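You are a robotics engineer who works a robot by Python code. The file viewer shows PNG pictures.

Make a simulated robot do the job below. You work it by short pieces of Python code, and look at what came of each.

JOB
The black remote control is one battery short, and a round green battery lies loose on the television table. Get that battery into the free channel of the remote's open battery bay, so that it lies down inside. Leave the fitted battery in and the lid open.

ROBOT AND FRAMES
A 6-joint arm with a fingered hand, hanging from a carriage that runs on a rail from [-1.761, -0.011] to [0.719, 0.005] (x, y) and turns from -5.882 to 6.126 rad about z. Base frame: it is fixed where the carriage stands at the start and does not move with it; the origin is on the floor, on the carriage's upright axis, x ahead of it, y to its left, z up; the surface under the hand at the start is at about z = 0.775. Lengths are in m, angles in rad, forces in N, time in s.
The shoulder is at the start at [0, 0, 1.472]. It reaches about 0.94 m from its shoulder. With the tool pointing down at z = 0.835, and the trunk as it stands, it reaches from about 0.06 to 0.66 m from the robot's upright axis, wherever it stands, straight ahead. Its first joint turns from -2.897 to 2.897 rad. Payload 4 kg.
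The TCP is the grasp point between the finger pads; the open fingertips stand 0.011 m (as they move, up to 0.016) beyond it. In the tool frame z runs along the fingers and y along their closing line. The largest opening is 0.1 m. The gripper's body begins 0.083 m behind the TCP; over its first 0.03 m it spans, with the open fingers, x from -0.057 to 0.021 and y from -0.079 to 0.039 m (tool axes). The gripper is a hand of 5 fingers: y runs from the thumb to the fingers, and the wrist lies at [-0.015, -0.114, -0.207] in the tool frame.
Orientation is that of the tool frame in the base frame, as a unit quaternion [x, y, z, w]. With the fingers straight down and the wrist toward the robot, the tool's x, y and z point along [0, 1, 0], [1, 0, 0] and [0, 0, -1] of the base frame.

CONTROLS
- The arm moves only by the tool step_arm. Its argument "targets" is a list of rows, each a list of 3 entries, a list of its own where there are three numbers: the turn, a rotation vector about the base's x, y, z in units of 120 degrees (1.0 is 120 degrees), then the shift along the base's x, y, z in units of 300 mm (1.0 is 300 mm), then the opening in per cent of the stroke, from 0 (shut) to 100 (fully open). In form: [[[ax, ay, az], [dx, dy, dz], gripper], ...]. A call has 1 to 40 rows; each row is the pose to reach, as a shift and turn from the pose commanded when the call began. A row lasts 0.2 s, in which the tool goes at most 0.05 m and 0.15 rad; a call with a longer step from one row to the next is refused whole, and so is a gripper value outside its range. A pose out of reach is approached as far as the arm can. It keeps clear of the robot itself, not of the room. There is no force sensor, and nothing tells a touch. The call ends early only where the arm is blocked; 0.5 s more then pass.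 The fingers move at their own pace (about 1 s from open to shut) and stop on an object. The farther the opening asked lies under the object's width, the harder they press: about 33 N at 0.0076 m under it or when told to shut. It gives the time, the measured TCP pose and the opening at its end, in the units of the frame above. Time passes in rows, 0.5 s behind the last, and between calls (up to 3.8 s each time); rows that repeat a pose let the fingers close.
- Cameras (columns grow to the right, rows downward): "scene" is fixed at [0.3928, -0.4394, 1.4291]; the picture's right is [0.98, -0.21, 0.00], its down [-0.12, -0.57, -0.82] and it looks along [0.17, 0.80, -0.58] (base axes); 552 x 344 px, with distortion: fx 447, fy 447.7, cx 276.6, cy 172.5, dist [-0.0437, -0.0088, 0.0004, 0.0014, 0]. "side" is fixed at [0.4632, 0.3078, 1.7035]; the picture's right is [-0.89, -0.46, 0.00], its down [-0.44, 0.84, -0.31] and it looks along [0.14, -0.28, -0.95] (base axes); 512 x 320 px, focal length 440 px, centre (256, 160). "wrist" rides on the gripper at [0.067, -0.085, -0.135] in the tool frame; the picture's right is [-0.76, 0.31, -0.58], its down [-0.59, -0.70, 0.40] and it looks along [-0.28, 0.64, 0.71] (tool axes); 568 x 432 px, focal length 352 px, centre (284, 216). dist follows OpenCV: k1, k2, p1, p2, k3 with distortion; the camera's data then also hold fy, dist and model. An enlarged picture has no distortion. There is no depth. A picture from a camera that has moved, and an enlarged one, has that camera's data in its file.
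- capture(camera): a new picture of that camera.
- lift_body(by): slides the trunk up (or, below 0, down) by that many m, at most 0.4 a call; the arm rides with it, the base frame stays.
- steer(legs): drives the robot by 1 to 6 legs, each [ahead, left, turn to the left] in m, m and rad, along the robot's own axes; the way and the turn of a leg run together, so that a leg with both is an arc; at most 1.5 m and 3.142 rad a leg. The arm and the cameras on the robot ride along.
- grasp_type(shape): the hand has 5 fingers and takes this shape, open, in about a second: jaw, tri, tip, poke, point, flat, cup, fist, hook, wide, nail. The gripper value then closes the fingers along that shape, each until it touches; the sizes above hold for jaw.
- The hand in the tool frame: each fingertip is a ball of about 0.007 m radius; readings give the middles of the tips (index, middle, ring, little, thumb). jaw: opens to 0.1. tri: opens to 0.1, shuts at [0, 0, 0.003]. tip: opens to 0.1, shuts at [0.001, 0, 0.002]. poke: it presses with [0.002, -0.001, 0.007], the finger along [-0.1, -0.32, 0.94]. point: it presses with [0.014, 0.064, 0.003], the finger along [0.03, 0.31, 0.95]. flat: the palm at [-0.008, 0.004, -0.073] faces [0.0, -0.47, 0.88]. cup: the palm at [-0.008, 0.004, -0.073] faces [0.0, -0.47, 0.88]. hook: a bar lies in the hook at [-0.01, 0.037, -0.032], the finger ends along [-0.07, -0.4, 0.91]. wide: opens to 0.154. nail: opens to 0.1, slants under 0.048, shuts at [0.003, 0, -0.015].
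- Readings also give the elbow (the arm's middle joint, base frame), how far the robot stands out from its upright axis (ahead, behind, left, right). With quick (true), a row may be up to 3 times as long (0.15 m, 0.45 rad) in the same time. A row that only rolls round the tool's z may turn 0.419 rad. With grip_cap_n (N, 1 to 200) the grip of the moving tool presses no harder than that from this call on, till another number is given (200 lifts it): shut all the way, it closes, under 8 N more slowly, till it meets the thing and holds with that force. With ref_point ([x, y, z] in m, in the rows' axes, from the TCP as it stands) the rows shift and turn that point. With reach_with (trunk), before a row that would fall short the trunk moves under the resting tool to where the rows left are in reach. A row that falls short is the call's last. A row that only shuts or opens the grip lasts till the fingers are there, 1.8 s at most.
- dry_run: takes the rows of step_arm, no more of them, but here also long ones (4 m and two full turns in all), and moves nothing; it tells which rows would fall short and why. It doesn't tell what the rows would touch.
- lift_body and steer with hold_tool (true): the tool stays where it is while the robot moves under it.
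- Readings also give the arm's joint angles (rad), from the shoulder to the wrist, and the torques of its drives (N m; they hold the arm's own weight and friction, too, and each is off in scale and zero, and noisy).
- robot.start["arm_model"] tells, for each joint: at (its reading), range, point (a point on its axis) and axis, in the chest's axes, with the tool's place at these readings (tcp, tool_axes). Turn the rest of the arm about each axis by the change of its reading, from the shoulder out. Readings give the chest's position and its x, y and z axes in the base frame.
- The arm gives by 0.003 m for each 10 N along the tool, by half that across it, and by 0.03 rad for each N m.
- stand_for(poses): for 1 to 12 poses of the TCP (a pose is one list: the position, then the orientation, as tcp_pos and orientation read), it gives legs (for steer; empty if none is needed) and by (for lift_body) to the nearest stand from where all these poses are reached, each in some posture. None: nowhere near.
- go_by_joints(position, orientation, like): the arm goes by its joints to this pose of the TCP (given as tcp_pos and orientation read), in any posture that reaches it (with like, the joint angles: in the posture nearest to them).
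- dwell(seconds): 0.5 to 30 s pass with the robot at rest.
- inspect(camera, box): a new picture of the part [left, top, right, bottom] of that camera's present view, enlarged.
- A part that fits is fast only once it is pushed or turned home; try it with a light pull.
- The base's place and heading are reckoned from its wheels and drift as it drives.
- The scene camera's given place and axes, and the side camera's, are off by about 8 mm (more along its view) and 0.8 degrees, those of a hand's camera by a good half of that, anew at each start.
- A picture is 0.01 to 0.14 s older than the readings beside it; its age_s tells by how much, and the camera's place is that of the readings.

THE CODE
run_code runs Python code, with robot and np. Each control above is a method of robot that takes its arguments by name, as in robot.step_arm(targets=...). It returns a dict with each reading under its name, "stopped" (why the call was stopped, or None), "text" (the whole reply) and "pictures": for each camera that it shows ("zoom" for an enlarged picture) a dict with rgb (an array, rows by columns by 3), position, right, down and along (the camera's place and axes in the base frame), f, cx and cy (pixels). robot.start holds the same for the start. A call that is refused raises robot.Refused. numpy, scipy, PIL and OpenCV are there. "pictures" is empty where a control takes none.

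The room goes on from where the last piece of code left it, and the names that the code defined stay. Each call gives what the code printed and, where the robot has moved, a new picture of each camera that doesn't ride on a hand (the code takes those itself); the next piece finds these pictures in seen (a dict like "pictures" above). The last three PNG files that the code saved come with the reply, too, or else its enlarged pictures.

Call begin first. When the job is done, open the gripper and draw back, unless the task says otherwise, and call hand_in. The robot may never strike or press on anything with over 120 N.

Request:
begin()

```text
The code runs in /workdir/runs/start0.
clock: 0.0
tcp_pos: [0.2657, 0.1968, 1.0617]
orientation: [0.707, 0.707, 0.0, 0.0]
opening: 0.1001
shape: jaw
fingertips: [[0.0063, 0.0542, 0.0], [-0.0109, 0.0572, 0.0044], [-0.0281, 0.0571, -0.0001], [-0.0433, 0.0532, -0.0211], [0.0001, -0.0577, 0.0035]]
joint angles: [-0.583, -0.12, 0.0, 2.447, -1.07, -1.958, 1.522]
joint torques: [0.25, 6.02, -0.03, 6.57, 0.31, 0.04, 0.05]
elbow: [-0.0047, -0.0047, 1.0979]
trunk travel left (down, up): [-0.425, 0.175]
robot x, y, heading: [-0.0035, 0.0005, 0.005]
stands out: [0.337, 0.098, 0.282, 0.098]
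chest position: [0.0007, -0.0002, 1.4714]
chest axes: [[1.0, 0.0, 0.0], [0.0, 1.0, 0.0], [0.0, 0.0, 1.0]]
at 0 s; pictures: scene, side
```

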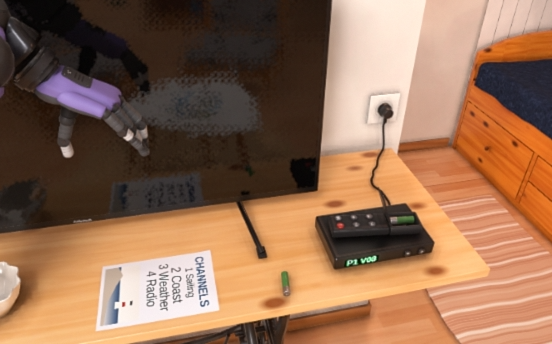

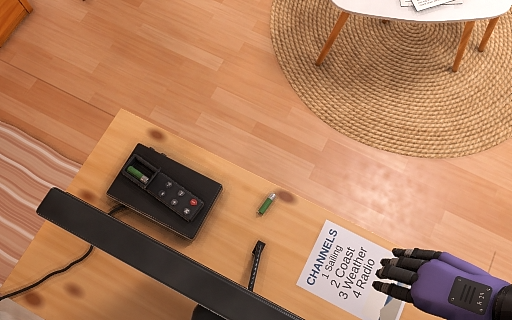

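```python
from PIL import Image
print({k:(v if k not in('pictures',) else None) for k,v in robot.start.items() if k!='text'})
def save(p,name): Image.fromarray(np.asarray(p['rgb']).astype('uint8')).save(name)
def info(p): return {k:v for k,v in p.items() if k!='rgb'}
for c in robot.start['pictures']: print(c, info(robot.start['pictures'][c]))
z1=robot.inspect(camera='side',box=[110,135,220,230]); save(z1['pictures']['zoom'],'a.png'); print(info(z1['pictures']['zoom']), z1['pictures']['zoom']['rgb'].shape)
z2=robot.inspect(camera='scene',box=[315,185,445,280]); save(z2['pictures']['zoom'],'b.png'); print(info(z2['pictures']['zoom']))
w=robot.capture(camera='wrist'); save(w['pictures']['wrist'],'c.png'); print(info(w['pictures']['wrist']))
```

```text
{'stopped': None, 'clock': 0.0, 'tcp_pos': [0.2657, 0.1968, 1.0617], 'orientation': [0.707, 0.707, 0.0, 0.0], 'opening': 0.1001, 'shape': 'jaw', 'fingertips': [[0.0063, 0.0542, 0.0], [-0.0109, 0.0572, 0.0044], [-0.0281, 0.0571, -0.0001], [-0.0433, 0.0532, -0.0211], [0.0001, -0.0577, 0.0035]], 'joint angles': [-0.583, -0.12, 0.0, 2.447, -1.07, -1.958, 1.522], 'joint torques': [0.25, 6.02, -0.03, 6.57, 0.31, 0.04, 0.05], 'elbow': [-0.0047, -0.0047, 1.0979], 'trunk travel left (down, up)': [-0.425, 0.175], 'robot x, y, heading': [-0.0035, 0.0005, 0.005], 'stands out': [0.337, 0.098, 0.282, 0.098], 'chest position': [0.0007, -0.0002, 1.4714], 'chest axes': [[1.0, 0.0, 0.0], [0.0, 1.0, 0.0], [0.0, 0.0, 1.0]], 'pictures': None, 'arm_model': {'at': [-0.58329, -0.1206, 0.0, 2.44643, -1.06936, -1.95843, 1.52123], 'range': [[-2.86234, 2.86234], [-1.15192, 2.16421], [0.0, 0.0], [0.03491, 2.56563], [-1.46608, 1.46608], [-2.00713, 2.00713], [-3.00197, 3.00197]], 'point': [[0.0, 0.0, 0.1028], [0.0, 0.0, 0.0], [-0.0112, -0.0074, -0.1105],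 [-0.0062, -0.0041, -0.373], [0.167, 0.1102, -0.2291], [0.1521, 0.1824, -0.2034], [0.1943, 0.1825, -0.2593]], 'axis': [[0.0, 0.0, -1.0], [0.5508, -0.8347, 0.0], [0.0, 0.0, 0.0], [0.5508, -0.8347, 0.0], [0.5721, 0.3775, -0.7282], [0.7977, -0.0495, 0.601], [0.6018, 0.0, -0.7987]], 'slides': [False, False, False, False, False, False, False], 'tcp': [0.2663, 0.1975, -0.4103], 'tool_axes': [[-0.0001, 1.0, 0.0], [1.0, 0.0001, -0.0001], [-0.0001, 0.0, -1.0]]}}
scene {'position': array([ 0.3928, -0.4394,  1.4291]), 'right': array([ 0.9786, -0.2059,  0.    ]), 'down': array([-0.1193, -0.5669, -0.8151]), 'along': array([ 0.1678,  0.7976, -0.5794]), 'f': 447.0, 'cx': 276.6, 'cy': 172.5, 'fy': 447.7, 'dist': array([-0.0437, -0.0088,  0.0004,  0.0014,  0.    ]), 'model': 'radial', 'age_s': 0.073}
wrist {'position': array([0.1804, 0.2653, 1.1962]), 'right': array([ 0.3066, -0.7566,  0.5775]), 'down': array([-0.703 , -0.589 , -0.3986]), 'along': array([ 0.6418, -0.2837, -0.7125]), 'f': 352.1, 'cx': 284.0, 'cy': 216.0, 'age_s': 0.07}
side {'position': array([0.4632, 0.3078, 1.7035]), 'right': array([-0.8854, -0.4647,  0.    ]), 'down': array([-0.4418,  0.8416, -0.3106]), 'along': array([ 0.1444, -0.275 , -0.9505]), 'f': 439.6, 'cx': 256.0, 'cy': 160.0, 'age_s': 0.094}
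{'position': array([0.4632, 0.3078, 1.7035]), 'right': array([-0.8854, -0.4647,  0.    ]), 'down': array([-0.4418,  0.8416, -0.3106]), 'along': array([ 0.1444, -0.275 , -0.9505]), 'f': 1480.7, 'cx': 562.5, 'cy': 84.2, 'age_s': 0.094} (320, 512, 3)
{'position': array([ 0.3928, -0.4394,  1.4291]), 'right': array([ 0.9786, -0.2059,  0.    ]), 'down': array([-0.1193, -0.5669, -0.8151]), 'along': array([ 0.1678,  0.7976, -0.5794]), 'f': 1618.5, 'cx': -100.7, 'cy': -45.2, 'age_s': 0.073}
{'position': array([0.1804, 0.2653, 1.1962]), 'right': array([ 0.3066, -0.7566,  0.5775]), 'down': array([-0.703 , -0.589 , -0.3986]), 'along': array([ 0.6418, -0.2837, -0.7125]), 'f': 352.1, 'cx': 284.0, 'cy': 216.0, 'age_s': 0.07}
at 0 s; pictures: a.png, b.png, c.png
```

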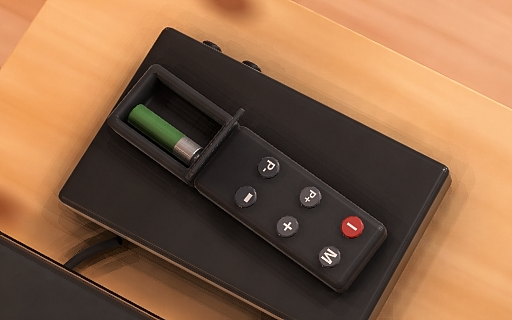

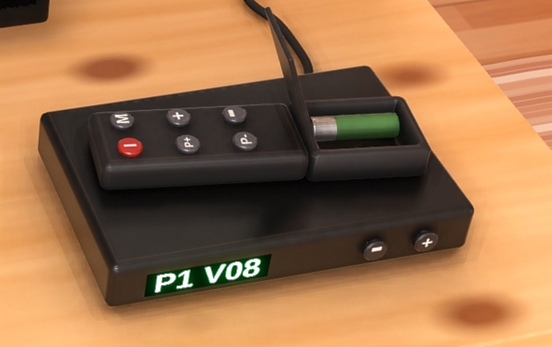

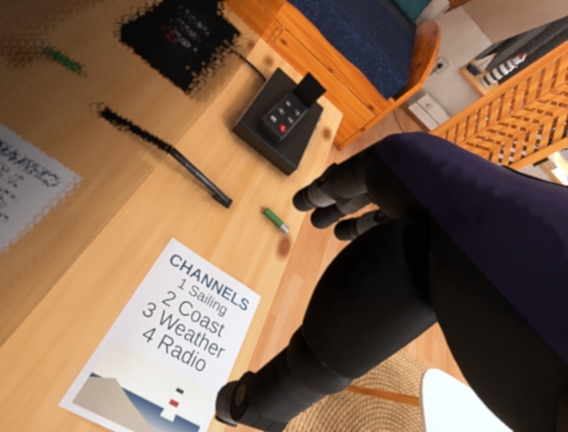

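```python
Z={}
def zoom(cam,box,name,scale=2):
    p=robot.inspect(camera=cam,box=box)['pictures']['zoom']; Z[name]=p
    im=Image.fromarray(np.asarray(p['rgb']).astype('uint8')); im=im.resize((im.width*scale,im.height*scale),Image.BICUBIC); im.save(name+'.png'); print(name,im.size,p['f'],p['cx'],p['cy']); return p
zoom('side',[115,140,195,190],'s_bay')
zoom('scene',[365,190,445,240],'c_bay')
zoom('side',[230,180,310,230],'s_bat')
```

```text
s_bay (1024, 640) 2813.4 902.4 128.0
c_bay (1104, 694) 3048.8 -603.4 -117.6
s_bat (1024, 640) 2813.4 166.4 -128.0
at 0 s; pictures: s_bay.png, c_bay.png, s_bat.png
```

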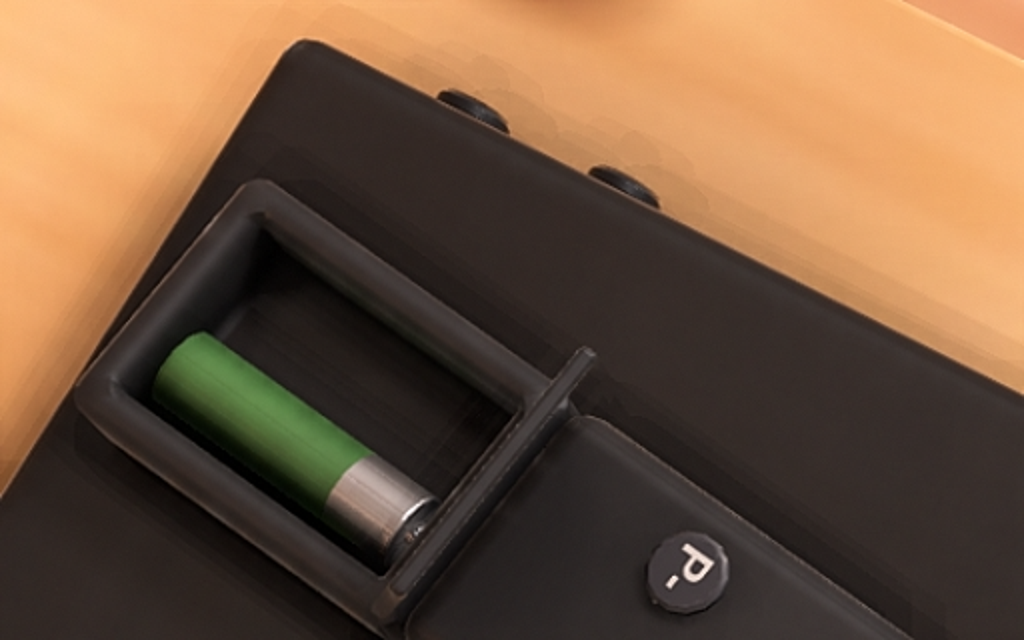

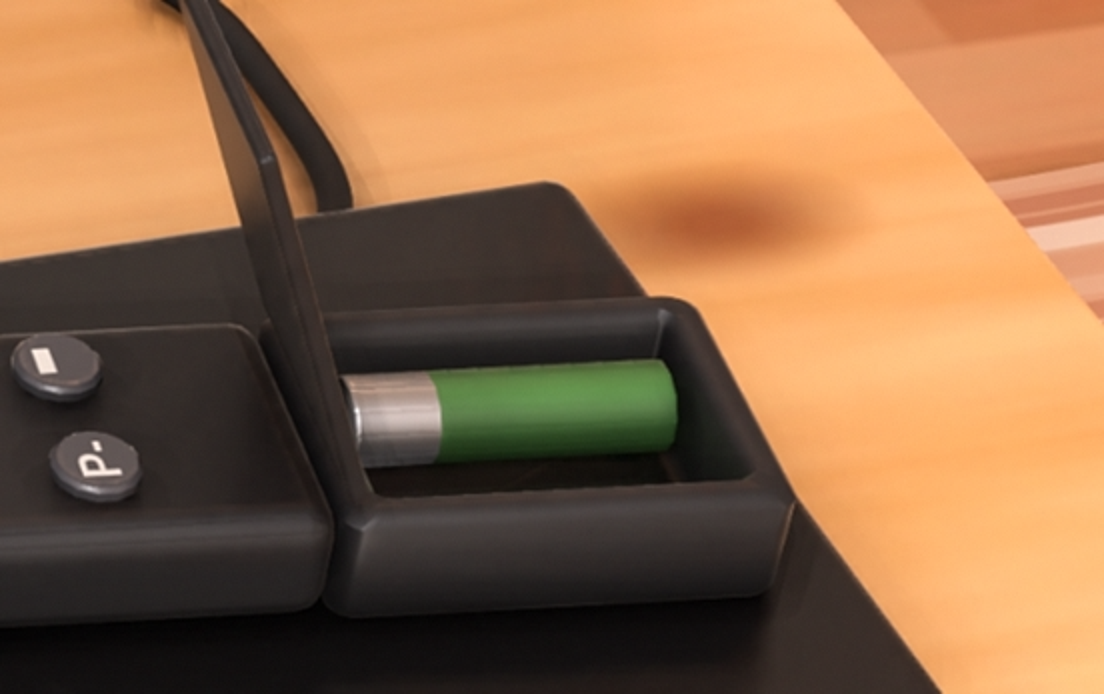

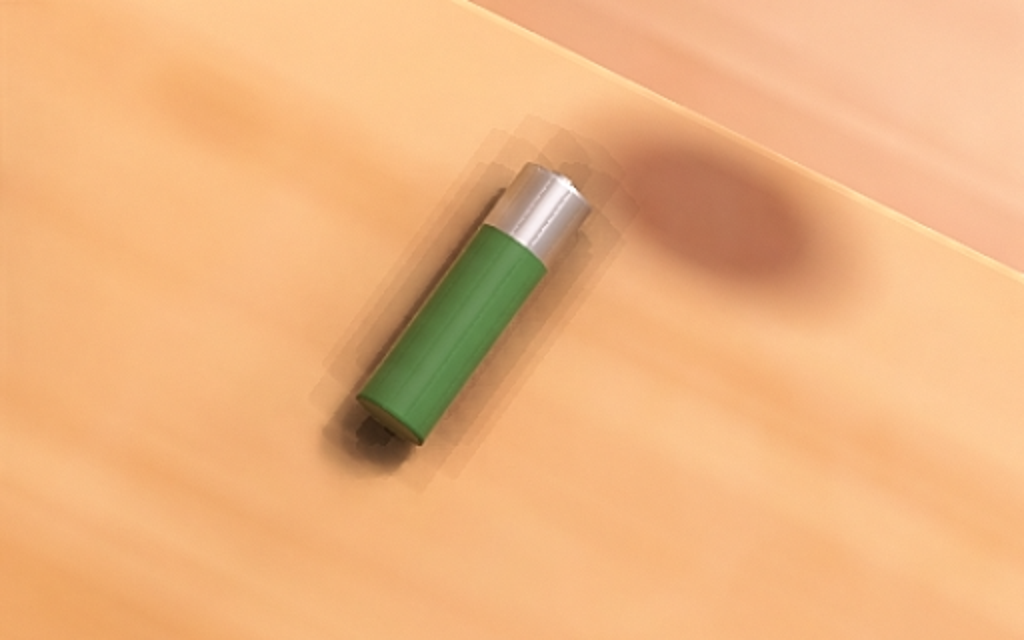

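```python
zoom('scene',[245,258,325,308],'c_bat')
zoom('side',[0,100,350,320],'s_wide')
zoom('scene',[200,150,500,338],'c_wide')
```

```text
c_bat (1104, 694) 3073.1 218.5 -587.6
s_wide (1024, 640) 639.4 372.4 87.3
c_wide (1104, 694) 810.8 140.1 41.4
at 0 s; pictures: c_bat.png, s_wide.png, c_wide.png
```

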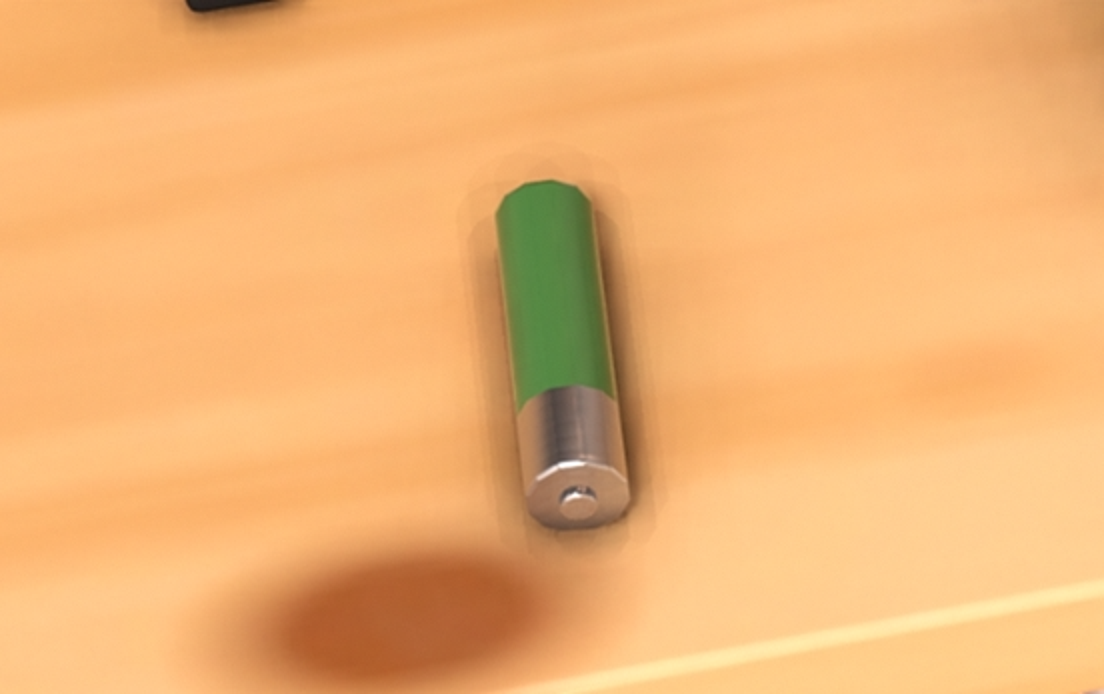

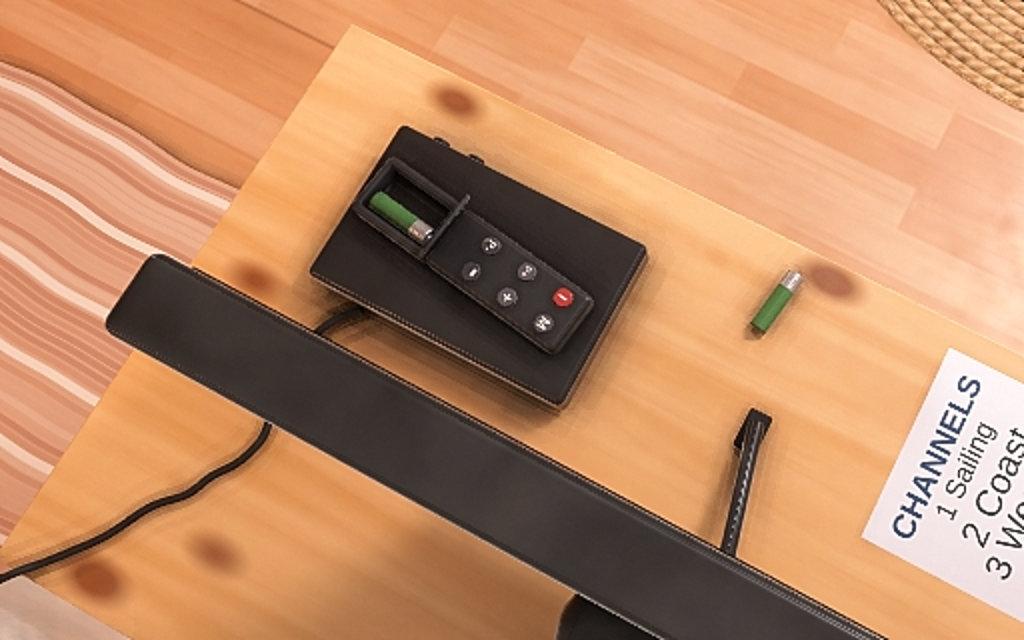

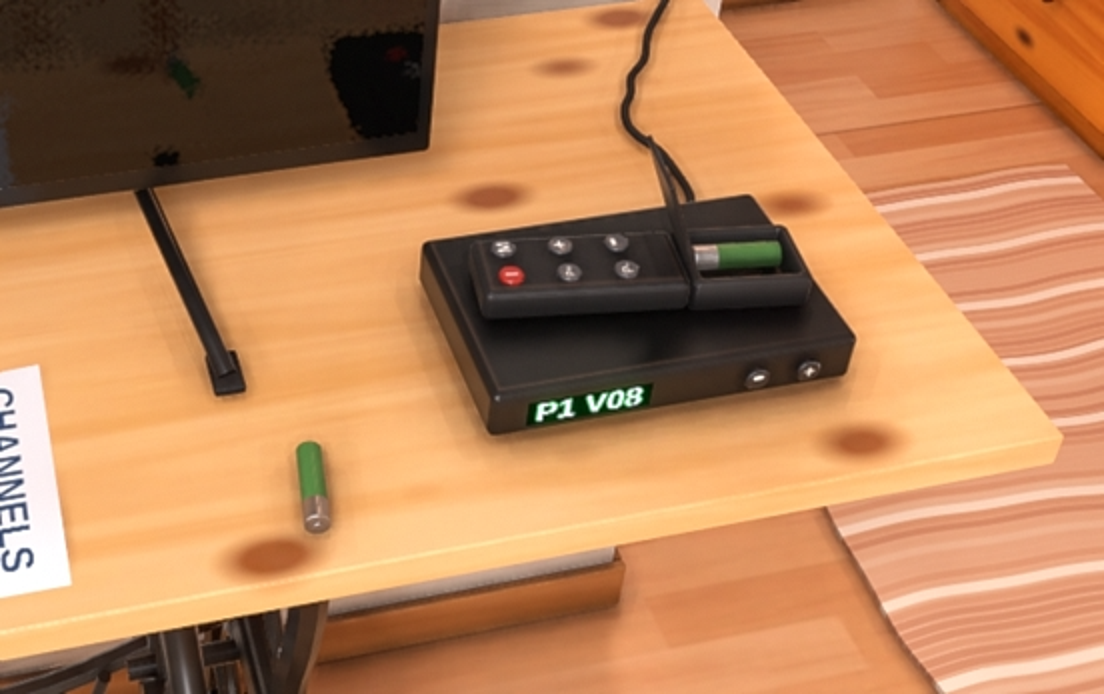

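```python
np.set_printoptions(precision=4,suppress=True)
def ray(p,uv,s=2):
    u,v=uv[0]/s,uv[1]/s
    d=np.array(p['along'])+np.array(p['right'])*(u-p['cx'])/p['f']+np.array(p['down'])*(v-p['cy'])/p.get('fy',p['f'])
    return np.array(p['position']),d/np.linalg.norm(d)
def tri(*rs):
    A=np.zeros((3,3));b=np.zeros(3)
    for o,d in rs:
        M=np.eye(3)-np.outer(d,d);A+=M;b+=M@o
    x=np.linalg.solve(A,b)
    return x,[round(float(np.linalg.norm(np.cross(x-o,d))),4) for o,d in rs]
def onz(r,z): o,d=r; return o+d*(z-o[2])/d[2]
def proj(p,X,s=2):
    d=np.array(X)-p['position']; z=d@p['along']
    return np.array([p['cx']+p['f']*(d@p['right'])/z,p['cy']+p.get('fy',p['f'])*(d@p['down'])/z])*s
def T(n,a,ua,b,ub):
    x,e=tri(ray(Z[a],ua),ray(Z[b],ub)); print(n,x,e); return x
T('bat +','s_bat',(562,188),'c_bat',(578,495))
T('bat -','s_bat',(391,421),'c_bat',(544,213))
T('tablecorner','s_wide',(353,25),'c_wide',(1062,432))
T('red','s_wide',(563,298),'c_wide',(511,274))
T('M','s_wide',(543,322),'c_wide',(504,246))
T('P-','s_bay',(688,571),'c_bay',(95,462))
T('bay far-out inner corner','s_bay',(113,385),'c_bay',(665,312))
T('bay near-out inner corner','s_bay',(262,215),'c_bay',(755,478))
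T('bay near-lid inner corner','s_bay',(522,408),'c_bay',(374,497))
T('lid top near','s_bay',(590,352),'c_bay',(267,158))
T('fitted - end','s_bay',(180,365),'c_bay',(668,405))
T('fitted band','s_bay',(345,490),'c_bay',(436,416))
T('box corner','s_wide',(645,248),'c_wide',(493,398))
T('box corner2','s_wide',(403,128),'c_wide',(853,338))
T('tv foot','s_wide',(760,411),'c_wide',(229,390))
T('paper','s_wide',(949,349),'c_wide',(70,584))
T('paper2','s_wide',(863,537),'c_wide',(38,365))
```

```text
bat + [0.5287 0.0897 0.7656] [0.0052, 0.0052]
bat - [0.5356 0.1391 0.7658] [0.0056, 0.0056]
tablecorner [0.9408 0.071  0.7611] [0.0039, 0.0039]
red [0.6629 0.1938 0.8198] [0.0054, 0.0054]
M [0.666  0.2153 0.8215] [0.0057, 0.0057]
P- [0.7275 0.1852 0.8199] [0.0053, 0.0053]
bay far-out inner corner [0.8278 0.202  0.8178] [0.0055, 0.0055]
bay near-out inner corner [0.8237 0.1653 0.8164] [0.0045, 0.0045]
bay near-lid inner corner [0.7673 0.1737 0.8158] [0.0052, 0.0052]
lid top near [0.7386 0.172  0.8867] [0.0047, 0.0047]
fitted - end [0.8249 0.1924 0.8073] [0.0048, 0.0048]
fitted band [0.7893 0.1978 0.8068] [0.0048, 0.0048]
box corner [0.6342 0.1299 0.7932] [0.0058, 0.0058]
box corner2 [0.8434 0.1332 0.7924] [0.0048, 0.0048]
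tv foot [0.5042 0.1921 0.7637] [0.0077, 0.0077]
paper [0.4024 0.0847 0.7571] [0.0063, 0.0063]
paper2 [0.4    0.236  0.7608] [0.0064, 0.0064]
at 0 s; pictures: none, as the robot has not moved
```

```python
from scipy.spatial.transform import Rotation as Rot
R0=np.array([[0,1,0],[1,0,0],[0,0,-1.]])
def Ryaw(deg): return Rot.from_euler('z',deg,degrees=True).as_matrix()@R0
def Q(R): return Rot.from_matrix(R).as_quat().tolist()
poses=[[0.532,0.114,0.78]+Q(Ryaw(-8)),[0.532,0.114,0.95]+Q(Ryaw(-8)),[0.797,0.178,0.83]+Q(Ryaw(82)),[0.797,0.178,0.96]+Q(Ryaw(82))]
for ps in (poses,poses[:2],poses[2:]):
    print(robot.stand_for(poses=ps)['text'])
# TV
zoom('scene',[0,0,552,344],'c_all')
zoom('side',[0,0,512,320],'s_all')
am=robot.start['arm_model']
def fk(q):
    R=np.eye(3);t=np.zeros(3);pts=[]
    for i in range(7):
        a=np.array(am['axis'][i]);p=np.array(am['point'][i]);pts.append(R@p+t)
        if np.linalg.norm(a)<.5: continue
        Ri=Rot.from_rotvec(a/np.linalg.norm(a)*(q[i]-am['at'][i])).as_matrix()
        t=R@(p-Ri@p)+t;R=R@Ri
    return R@np.array(am['tcp'])+t,R@np.array(am['tool_axes']).T,pts
print(fk(robot.start['joint angles']))
```

```text
legs: None
by: None
legs: []
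by: -0.2
legs: [[0.6688, 0.0042, 0.0]]
by: 0.1
c_all (1104, 694) 434.7 277.4 173.9
s_all (1024, 640) 439.6 256.0 160.0
(array([ 0.2666,  0.1977, -0.4099]), array([[ 0.0001,  1.    ,  0.0011],
       [ 1.    , -0.0001,  0.0011],
       [ 0.0011,  0.0011, -1.    ]]), [array([0.    , 0.    , 0.1028]), array([0., 0., 0.]), array([-0.0111, -0.0074, -0.1105]), array([-0.006, -0.004, -0.373]), array([ 0.1671,  0.1102, -0.2289]), array([ 0.1521,  0.1824, -0.2032]), array([ 0.1944,  0.1825, -0.259 ])])
at 0 s; pictures: scene, side, c_all.png, s_all.png
```

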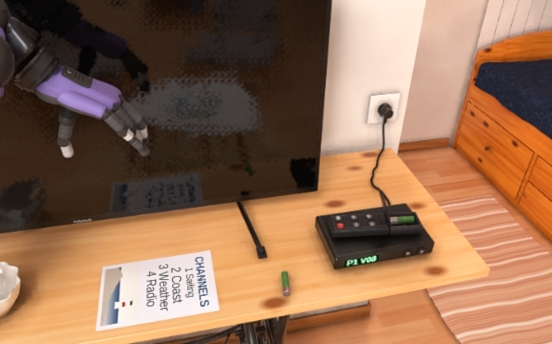

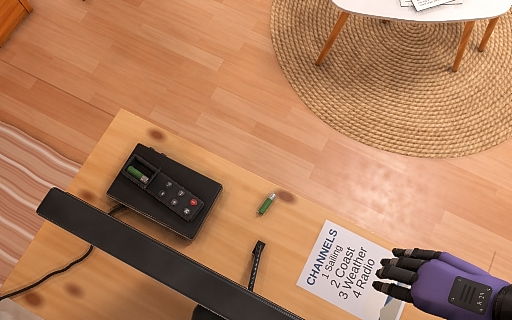

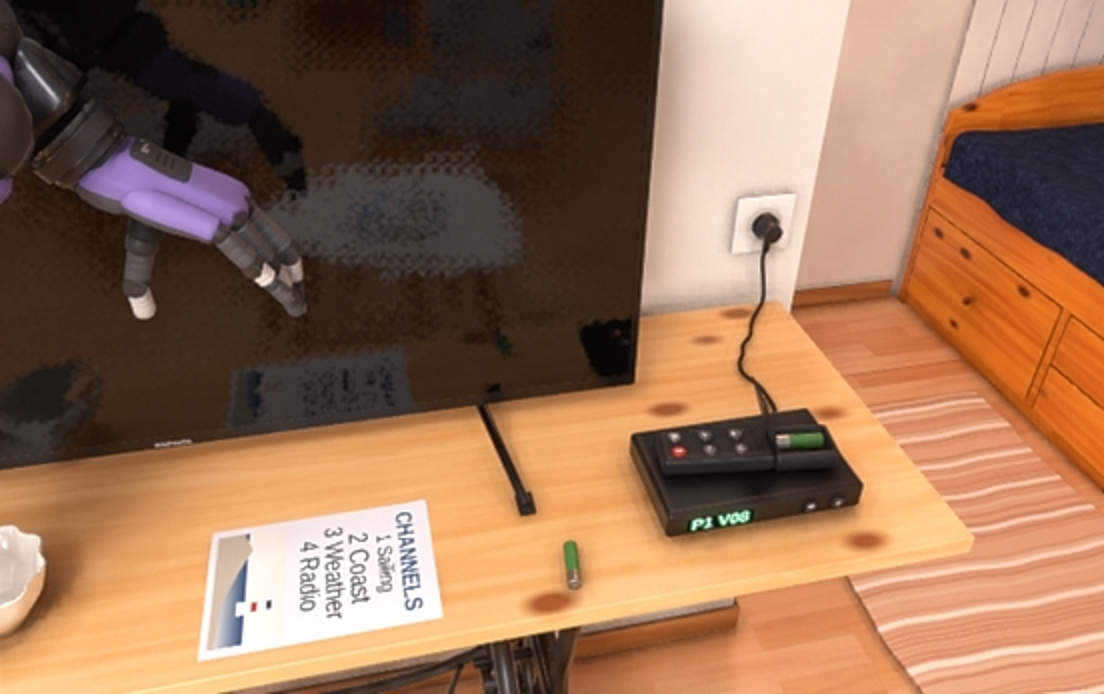

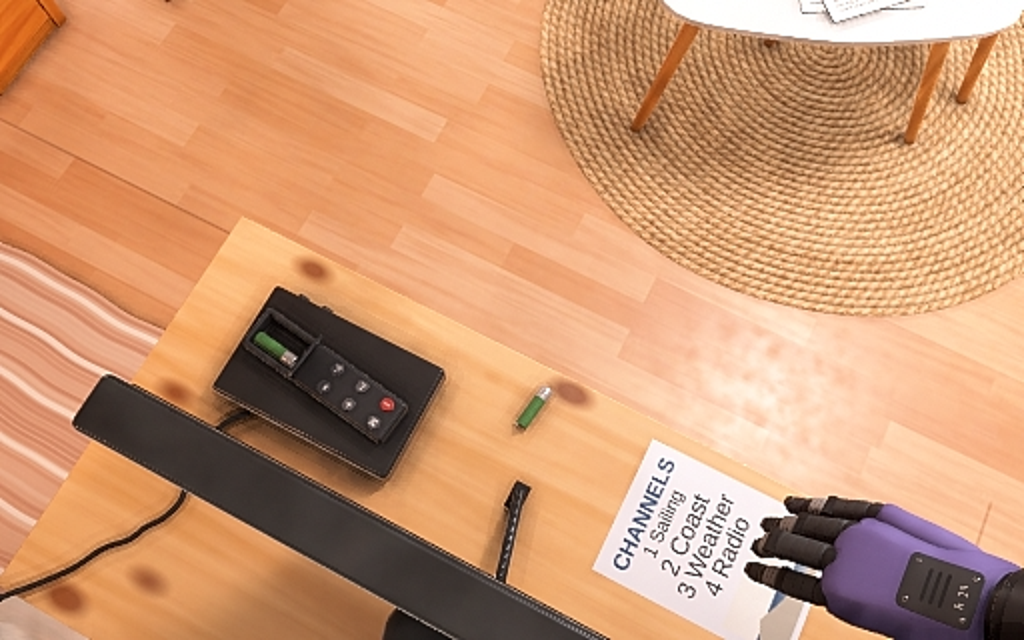

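```python
o,d=ray(Z['c_all'],(635,383)); o2,d2=ray(Z['s_all'],(108,375))
A=np.array([d[:2],-d2[:2]]).T; t=np.linalg.solve(A,(o2-o)[:2]); print('tv bottom',o+t[0]*d,'top',o2+t[1]*d2)
zt=(o2+t[1]*d2)[2]; zb=(o+t[0]*d)[2]
print(onz(ray(Z['s_all'],(608,638)),zt), onz(ray(Z['c_all'],(0,467)),zb))
from scipy.optimize import least_squares
lo=np.array([r[0] for r in am['range']]);hi=np.array([r[1] for r in am['range']])
idx=[0,1,3,4,5,6]
def ik(p,R,q0):
    def f(x):
        q=np.zeros(7);q[idx]=x;pp,RR,_=fk(q)
        return np.r_[pp-p,0.3*Rot.from_matrix(RR@R.T).as_rotvec()]
    x0=np.clip(np.array(q0)[idx],lo[idx]+1e-3,hi[idx]-1e-3)
    s=least_squares(f,x0,bounds=(lo[idx],hi[idx]),max_nfev=60)
    q=np.zeros(7);q[idx]=s.x
    return q,np.linalg.norm(s.fun)
import time
rng=np.random.default_rng(0)
def sols(p,R,n=8):
    out=[]
    for k in range(n):
        q0=np.array(robot.start['joint angles']) if k==0 else rng.uniform(lo,hi+1e-9)
        q,e=ik(p,R,q0)
        if e<1e-3 and not any(np.abs(q-s).max()<.05 for s in out): out.append(q)
    return out
t0=time.time()
for name,P,R in (('pick',np.array([.532,.114,.78]),Ryaw(-8)),('place',np.array([.797,.178,.83]),Ryaw(82))):
  for bx in (0,0.2,0.4,0.55,0.7):
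    for h in (1.27,1.47,1.6):
        S=sols(P-np.array([bx,0,h]),R,5)
        for q in S: print(name,bx,h,q.round(2),'elbow',(fk(q)[2][3]+[bx,0,h]).round(2))
print(time.time()-t0)
```

```text
tv bottom [0.6422 0.3048 0.826 ] top [0.6422 0.3048 1.3719]
[0.4282 0.3011 1.3719] [-0.02    0.3034  0.826 ]
pick 0 1.47 [-0.33  0.27  0.    0.98  0.35 -0.64  0.18] elbow [0.13 0.04 1.12]
pick 0.2 1.6 [-0.63 -0.02  0.    0.86  0.45 -0.31  0.51] elbow [0.22 0.02 1.23]
pick 0.4 1.6 [-1.99 -0.29  0.    1.02  0.92 -0.88  1.44] elbow [ 0.43 -0.06  1.23]
pick 0.55 1.47 [ 0.6  -1.14  0.    1.71 -0.27  0.02 -0.38] elbow [0.28 0.18 1.28]
pick 0.55 1.6 [-2.75 -0.16  0.    0.95  0.79 -1.36  2.16] elbow [ 0.57 -0.01  1.23]
pick 0.55 1.6 [ 0.59 -0.78  0.    1.07 -0.28  0.29 -0.45] elbow [0.36 0.13 1.31]
place 0.2 1.27 [ 0.02  0.99  0.    0.49 -1.34 -0.91 -0.14] elbow [ 0.53 -0.01  1.1 ]
place 0.4 1.47 [ 0.03  0.25  0.    1.15 -1.25 -0.89 -0.27] elbow [ 0.53 -0.    1.12]
place 0.55 1.47 [ 0.06 -0.15  0.    1.63 -1.37 -0.91 -0.14] elbow [0.53 0.   1.1 ]
place 0.55 1.6 [-0.01 -0.07  0.    1.08 -0.87 -0.68 -0.74] elbow [0.56 0.   1.23]
place 0.7 1.47 [ 0.12 -0.57  0.    1.91 -1.25 -0.88 -0.38] elbow [0.53 0.02 1.14]
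place 0.7 1.6 [-0.07 -0.44  0.    1.37 -0.8  -0.6  -0.78] elbow [ 0.58 -0.01  1.25]
8.799366474151611
at 0 s; pictures: none, as the robot has not moved
```

```python
r=robot.grasp_type(shape='nail'); print(r['text'])
S={'r':r}
def cur():
    r=S['r']; return np.array(r['tcp_pos']),Rot.from_quat(r['orientation']).as_matrix()
r=robot.step_arm(targets=[[[0,0,0],[0,0,0],25]]); S['r']=r; print(r['text'])
zoom('scene',[20,50,200,170],'h1')
w=robot.capture(camera='wrist')['pictures']['wrist']; Image.fromarray(w['rgb']).resize((1136,864)).save('w.png')
for name,P,R in (('pick',np.array([.532,.114,.78]),Ryaw(-8)),('place',np.array([.797,.178,.83]),Ryaw(82))):
  for bx in (0.25,0.3,0.35,0.4):
    for h in (1.35,1.4,1.45,1.5,1.55,1.6):
        q,e=ik(P-np.array([bx,0,h]),R,[-.6,0,0,1,.4,-.3,.5] if name=='pick' else [0,.25,0,1.1,-1.2,-.9,-.3])
        if e<1e-3: print(name,bx,h,q.round(2),'elbow',(fk(q)[2][3]+[bx,0,h]).round(2))
```

```text
clock: 0.9
tcp_pos: [0.2657, 0.1967, 1.0618]
orientation: [0.707, 0.707, 0.0, 0.0]
opening: 0.1
shape: nail
fingertips: [[0.001, 0.0552, -0.0001], [-0.0089, -0.0111, -0.0296], [-0.0238, -0.0157, -0.0346], [-0.0349, -0.0131, -0.0404], [0.0001, -0.0577, 0.0035]]
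joint angles: [-0.583, -0.12, 0.0, 2.447, -1.07, -1.958, 1.522]
joint torques: [0.12, 6.18, 0.04, 6.57, 0.33, 0.02, 0.06]
elbow: [-0.0047, -0.0047, 1.0979]
trunk travel left (down, up): [-0.425, 0.175]
robot x, y, heading: [-0.0035, 0.0005, 0.005]
stands out: [0.331, 0.098, 0.282, 0.098]
chest position: [0.0007, -0.0002, 1.4714]
chest axes: [[1.0, 0.0, 0.0], [0.0, 1.0, 0.0], [0.0, 0.0, 1.0]]
clock: 3.0
tcp_pos: [0.2657, 0.1968, 1.0617]
orientation: [0.707, 0.707, 0.0, 0.0]
opening: 0.0242
shape: nail
fingertips: [[0.0035, 0.0187, -0.0145], [-0.0089, -0.0122, -0.0318], [-0.023, -0.0157, -0.0408], [-0.0326, -0.0157, -0.0485], [0.0024, -0.0202, -0.015]]
joint angles: [-0.583, -0.12, 0.0, 2.447, -1.07, -1.958, 1.522]
joint torques: [0.14, 6.02, 0.14, 6.59, 0.34, 0.03, 0.03]
elbow: [-0.0047, -0.0047, 1.0979]
joints allow a turn about the tool's z of: [0.0, -0.349]
trunk travel left (down, up): [-0.425, 0.175]
robot x, y, heading: [-0.0035, 0.0005, 0.005]
stands out: [0.327, 0.098, 0.282, 0.098]
chest position: [0.0007, -0.0002, 1.4714]
chest axes: [[1.0, 0.0, 0.0], [0.0, 1.0, 0.0], [0.0, 0.0, 1.0]]
h1 (1104, 694) 1263.2 755.4 353.6
pick 0.25 1.35 [-0.99 -0.33  0.    2.04  1.31 -0.97 -0.22] elbow [ 0.2  -0.07  0.99]
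pick 0.25 1.4 [-0.94 -0.36  0.    1.88  1.02 -0.9   0.08] elbow [ 0.19 -0.08  1.04]
pick 0.25 1.45 [-0.89 -0.35  0.    1.71  0.83 -0.79  0.27] elbow [ 0.19 -0.07  1.09]
pick 0.25 1.5 [-0.86 -0.31  0.    1.51  0.7  -0.67  0.4 ] elbow [ 0.2  -0.06  1.14]
pick 0.25 1.55 [-0.83 -0.24  0.    1.27  0.61 -0.53  0.52] elbow [ 0.21 -0.04  1.18]
pick 0.25 1.6 [-0.81 -0.13  0.    0.96  0.55 -0.36  0.62] elbow [ 0.24 -0.01  1.23]
pick 0.3 1.4 [-1.25 -0.43  0.    1.92  1.28 -0.91  0.14] elbow [ 0.26 -0.12  1.05]
pick 0.3 1.45 [-1.2  -0.43  0.    1.74  1.05 -0.83  0.38] elbow [ 0.26 -0.11  1.1 ]
pick 0.3 1.5 [-1.16 -0.39  0.    1.54  0.89 -0.73  0.55] elbow [ 0.26 -0.1   1.14]
pick 0.3 1.55 [-1.11 -0.32  0.    1.31  0.77 -0.6   0.68] elbow [ 0.26 -0.07  1.19]
pick 0.3 1.6 [-1.08 -0.21  0.    1.02  0.68 -0.45  0.81] elbow [ 0.28 -0.04  1.23]
pick 0.35 1.45 [-1.66 -0.46  0.    1.73  1.39 -0.93  0.51] elbow [ 0.36 -0.13  1.1 ]
pick 0.35 1.5 [-1.61 -0.43  0.    1.54  1.15 -0.86  0.75] elbow [ 0.35 -0.12  1.15]
pick 0.35 1.55 [-1.55 -0.37  0.    1.31  0.97 -0.76  0.94] elbow [ 0.35 -0.1   1.19]
pick 0.35 1.6 [-1.49 -0.27  0.    1.03  0.83 -0.61  1.09] elbow [ 0.35 -0.06  1.23]
pick 0.4 1.5 [-2.16 -0.43  0.    1.48  1.47 -1.1   0.95] elbow [ 0.47 -0.1   1.15]
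pick 0.4 1.55 [-2.09 -0.39  0.    1.28  1.15 -1.02  1.25] elbow [ 0.45 -0.09  1.19]
pick 0.4 1.6 [-1.99 -0.29  0.    1.02  0.92 -0.88  1.44] elbow [ 0.43 -0.06  1.23]
place 0.25 1.35 [ 0.02  0.75  0.    0.71 -1.31 -0.9  -0.18] elbow [ 0.53 -0.01  1.1 ]
place 0.25 1.4 [ 0.01  0.76  0.    0.51 -1.09 -0.83 -0.45] elbow [ 0.53 -0.    1.16]
place 0.3 1.4 [ 0.03  0.56  0.    0.89 -1.3  -0.9  -0.19] elbow [ 0.53 -0.01  1.11]
place 0.3 1.45 [ 0.01  0.58  0.    0.69 -1.09 -0.83 -0.46] elbow [ 0.53 -0.    1.16]
place 0.3 1.5 [-0.01  0.76  0.    0.14 -0.8  -0.6  -0.85] elbow [0.58 0.   1.26]
place 0.35 1.4 [ 0.03  0.42  0.    1.15 -1.46 -0.92 -0.01] elbow [ 0.53 -0.01  1.08]
place 0.35 1.45 [ 0.02  0.4   0.    0.99 -1.23 -0.88 -0.28] elbow [ 0.53 -0.    1.12]
place 0.35 1.5 [ 0.01  0.43  0.    0.77 -1.02 -0.8  -0.55] elbow [ 0.54 -0.    1.18]
place 0.35 1.55 [-0.02  0.61  0.    0.24 -0.78 -0.57 -0.88] elbow [0.59 0.   1.27]
place 0.4 1.45 [ 0.03  0.26  0.    1.21 -1.34 -0.91 -0.16] elbow [ 0.53 -0.    1.1 ]
place 0.4 1.5 [ 0.02  0.26  0.    1.03 -1.12 -0.84 -0.42] elbow [ 0.53 -0.    1.15]
place 0.4 1.55 [-0.    0.32  0.    0.77 -0.93 -0.73 -0.67] elbow [0.55 0.   1.21]
at 3 s; pictures: scene, side, h1.png, w.png
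```

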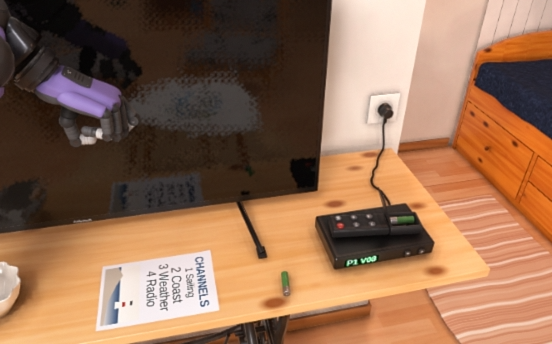

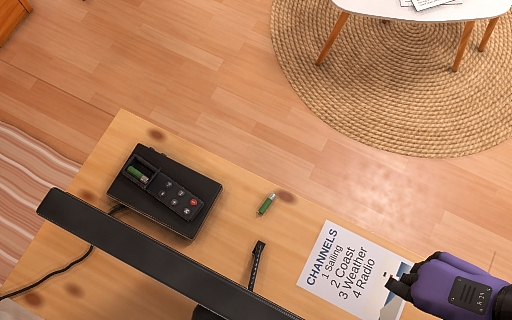

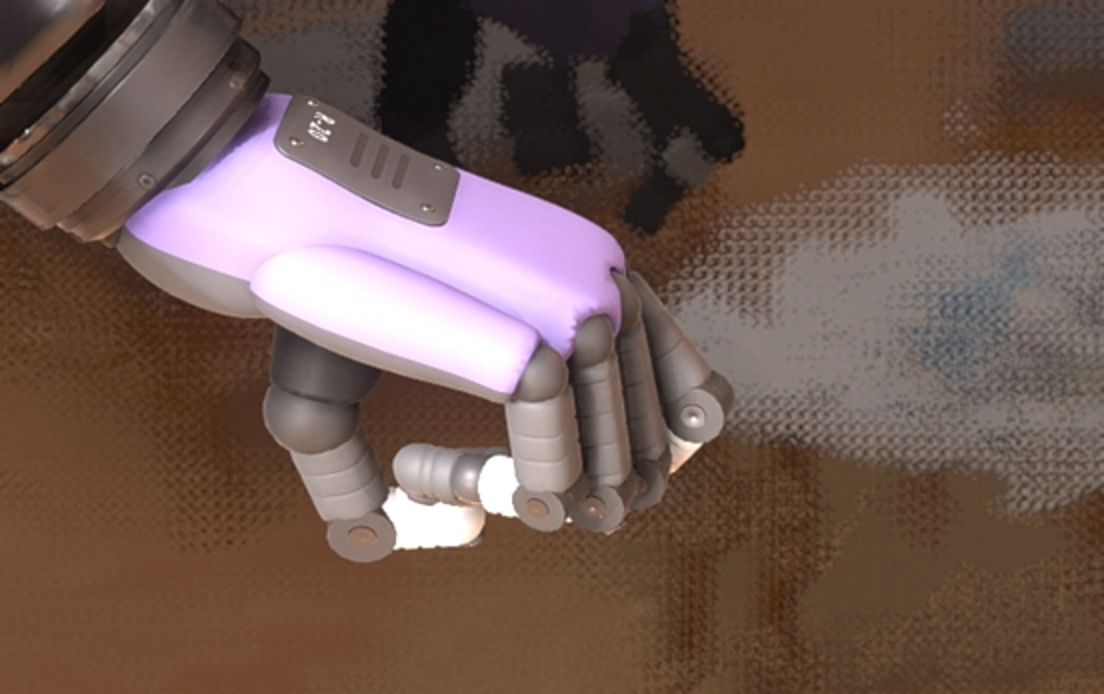

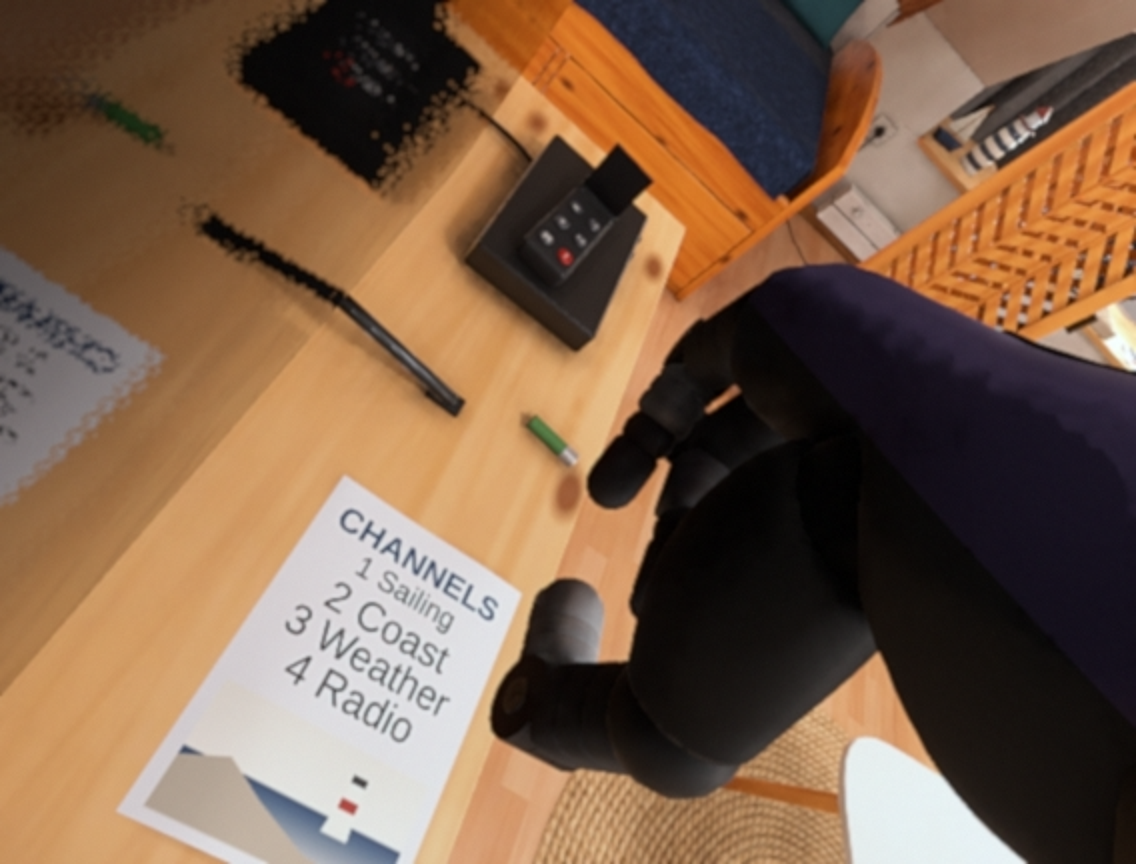

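```python
def rows_to(p,R,grip,step=0.03,astep=0.1,hold=0,frm=None):
    p0,Rc=frm if frm is not None else cur()
    dp=np.array(p)-p0; rv=Rot.from_matrix(R@Rc.T).as_rotvec()
    n=max(1,int(np.ceil(max(np.linalg.norm(dp)/step,np.linalg.norm(rv)/astep))))
    rows=[[(rv*k/n/np.radians(120)).tolist(),(dp*k/n/0.3).tolist(),grip] for k in range(1,n+1)]
    return rows+[rows[-1]]*hold
def brief(r):
    print('tcp',r['tcp_pos'],'rotvec',Rot.from_matrix(Rot.from_quat(r['orientation']).as_matrix()@R0.T).as_rotvec(degrees=True).round(1),'open',r['opening'],'q',r['joint angles'],'tq',r['joint torques'],'stopped',r['stopped'],'chest',r['chest position'])
def move(p,R,grip,step=0.03,astep=0.1,hold=1,**kw):
    r=robot.step_arm(targets=rows_to(p,R,grip,step,astep,hold),**kw); S['r']=r; brief(r); return r
def dry(p,R,grip=25): print(robot.dry_run(targets=rows_to(p,R,grip))['text'])
dry([0.33,0.09,1.02],Ryaw(0))
move([0.33,0.09,1.02],Ryaw(0),25)
for sh in ('tip','tri'):
    r=robot.grasp_type(shape=sh); r=robot.step_arm(targets=[[[0,0,0],[0,0,0],15]]); S['r']=r; print(sh,r['opening'],r['fingertips'])
    c=proj(Z['c_all'],np.array(r['tcp_pos'])+[-.02,0,0.04],1)
    zoom('scene',[int(c[0]-90),int(c[1]-56),int(c[0]+90),int(c[1]+56)],'h_'+sh)
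w=robot.capture(camera='wrist')['pictures']['wrist']; Image.fromarray(w['rgb']).resize((1136,864)).save('w.png')
```

```text
every row is in reach
fingertips at the last pose, as now bent (base frame): [[0.35, 0.094, 1.034], [0.319, 0.082, 1.052], [0.315, 0.068, 1.061], [0.315, 0.058, 1.069], [0.311, 0.094, 1.035]]
tcp [0.3306, 0.0896, 1.0201] rotvec [0. 0. 0.] open 0.0244 q [0.012, -0.148, 0.0, 2.363, -1.4, -1.562, 1.391] tq [-0.03, 6.1, -0.08, 6.71, 0.57, 0.07, 0.09] stopped None chest [0.0008, -0.0002, 1.4714]
tip 0.0141 [[0.0007, 0.0143, 0.0032], [-0.0089, -0.0122, -0.0318], [-0.0231, -0.0171, -0.0414], [-0.0336, -0.0151, -0.0492], [0.0003, -0.0159, 0.0034]]
h_tip (1104, 694) 1346.4 680.4 147.4
tri 0.0147 [[0.0078, 0.0143, 0.0041], [-0.0088, 0.0143, 0.004], [-0.0239, -0.0184, -0.0405], [-0.0329, -0.0159, -0.049], [0.0001, -0.0142, 0.003]]
h_tri (1104, 694) 1346.4 680.4 147.4
at 11 s; pictures: scene, side, h_tip.png, h_tri.png, w.png
```

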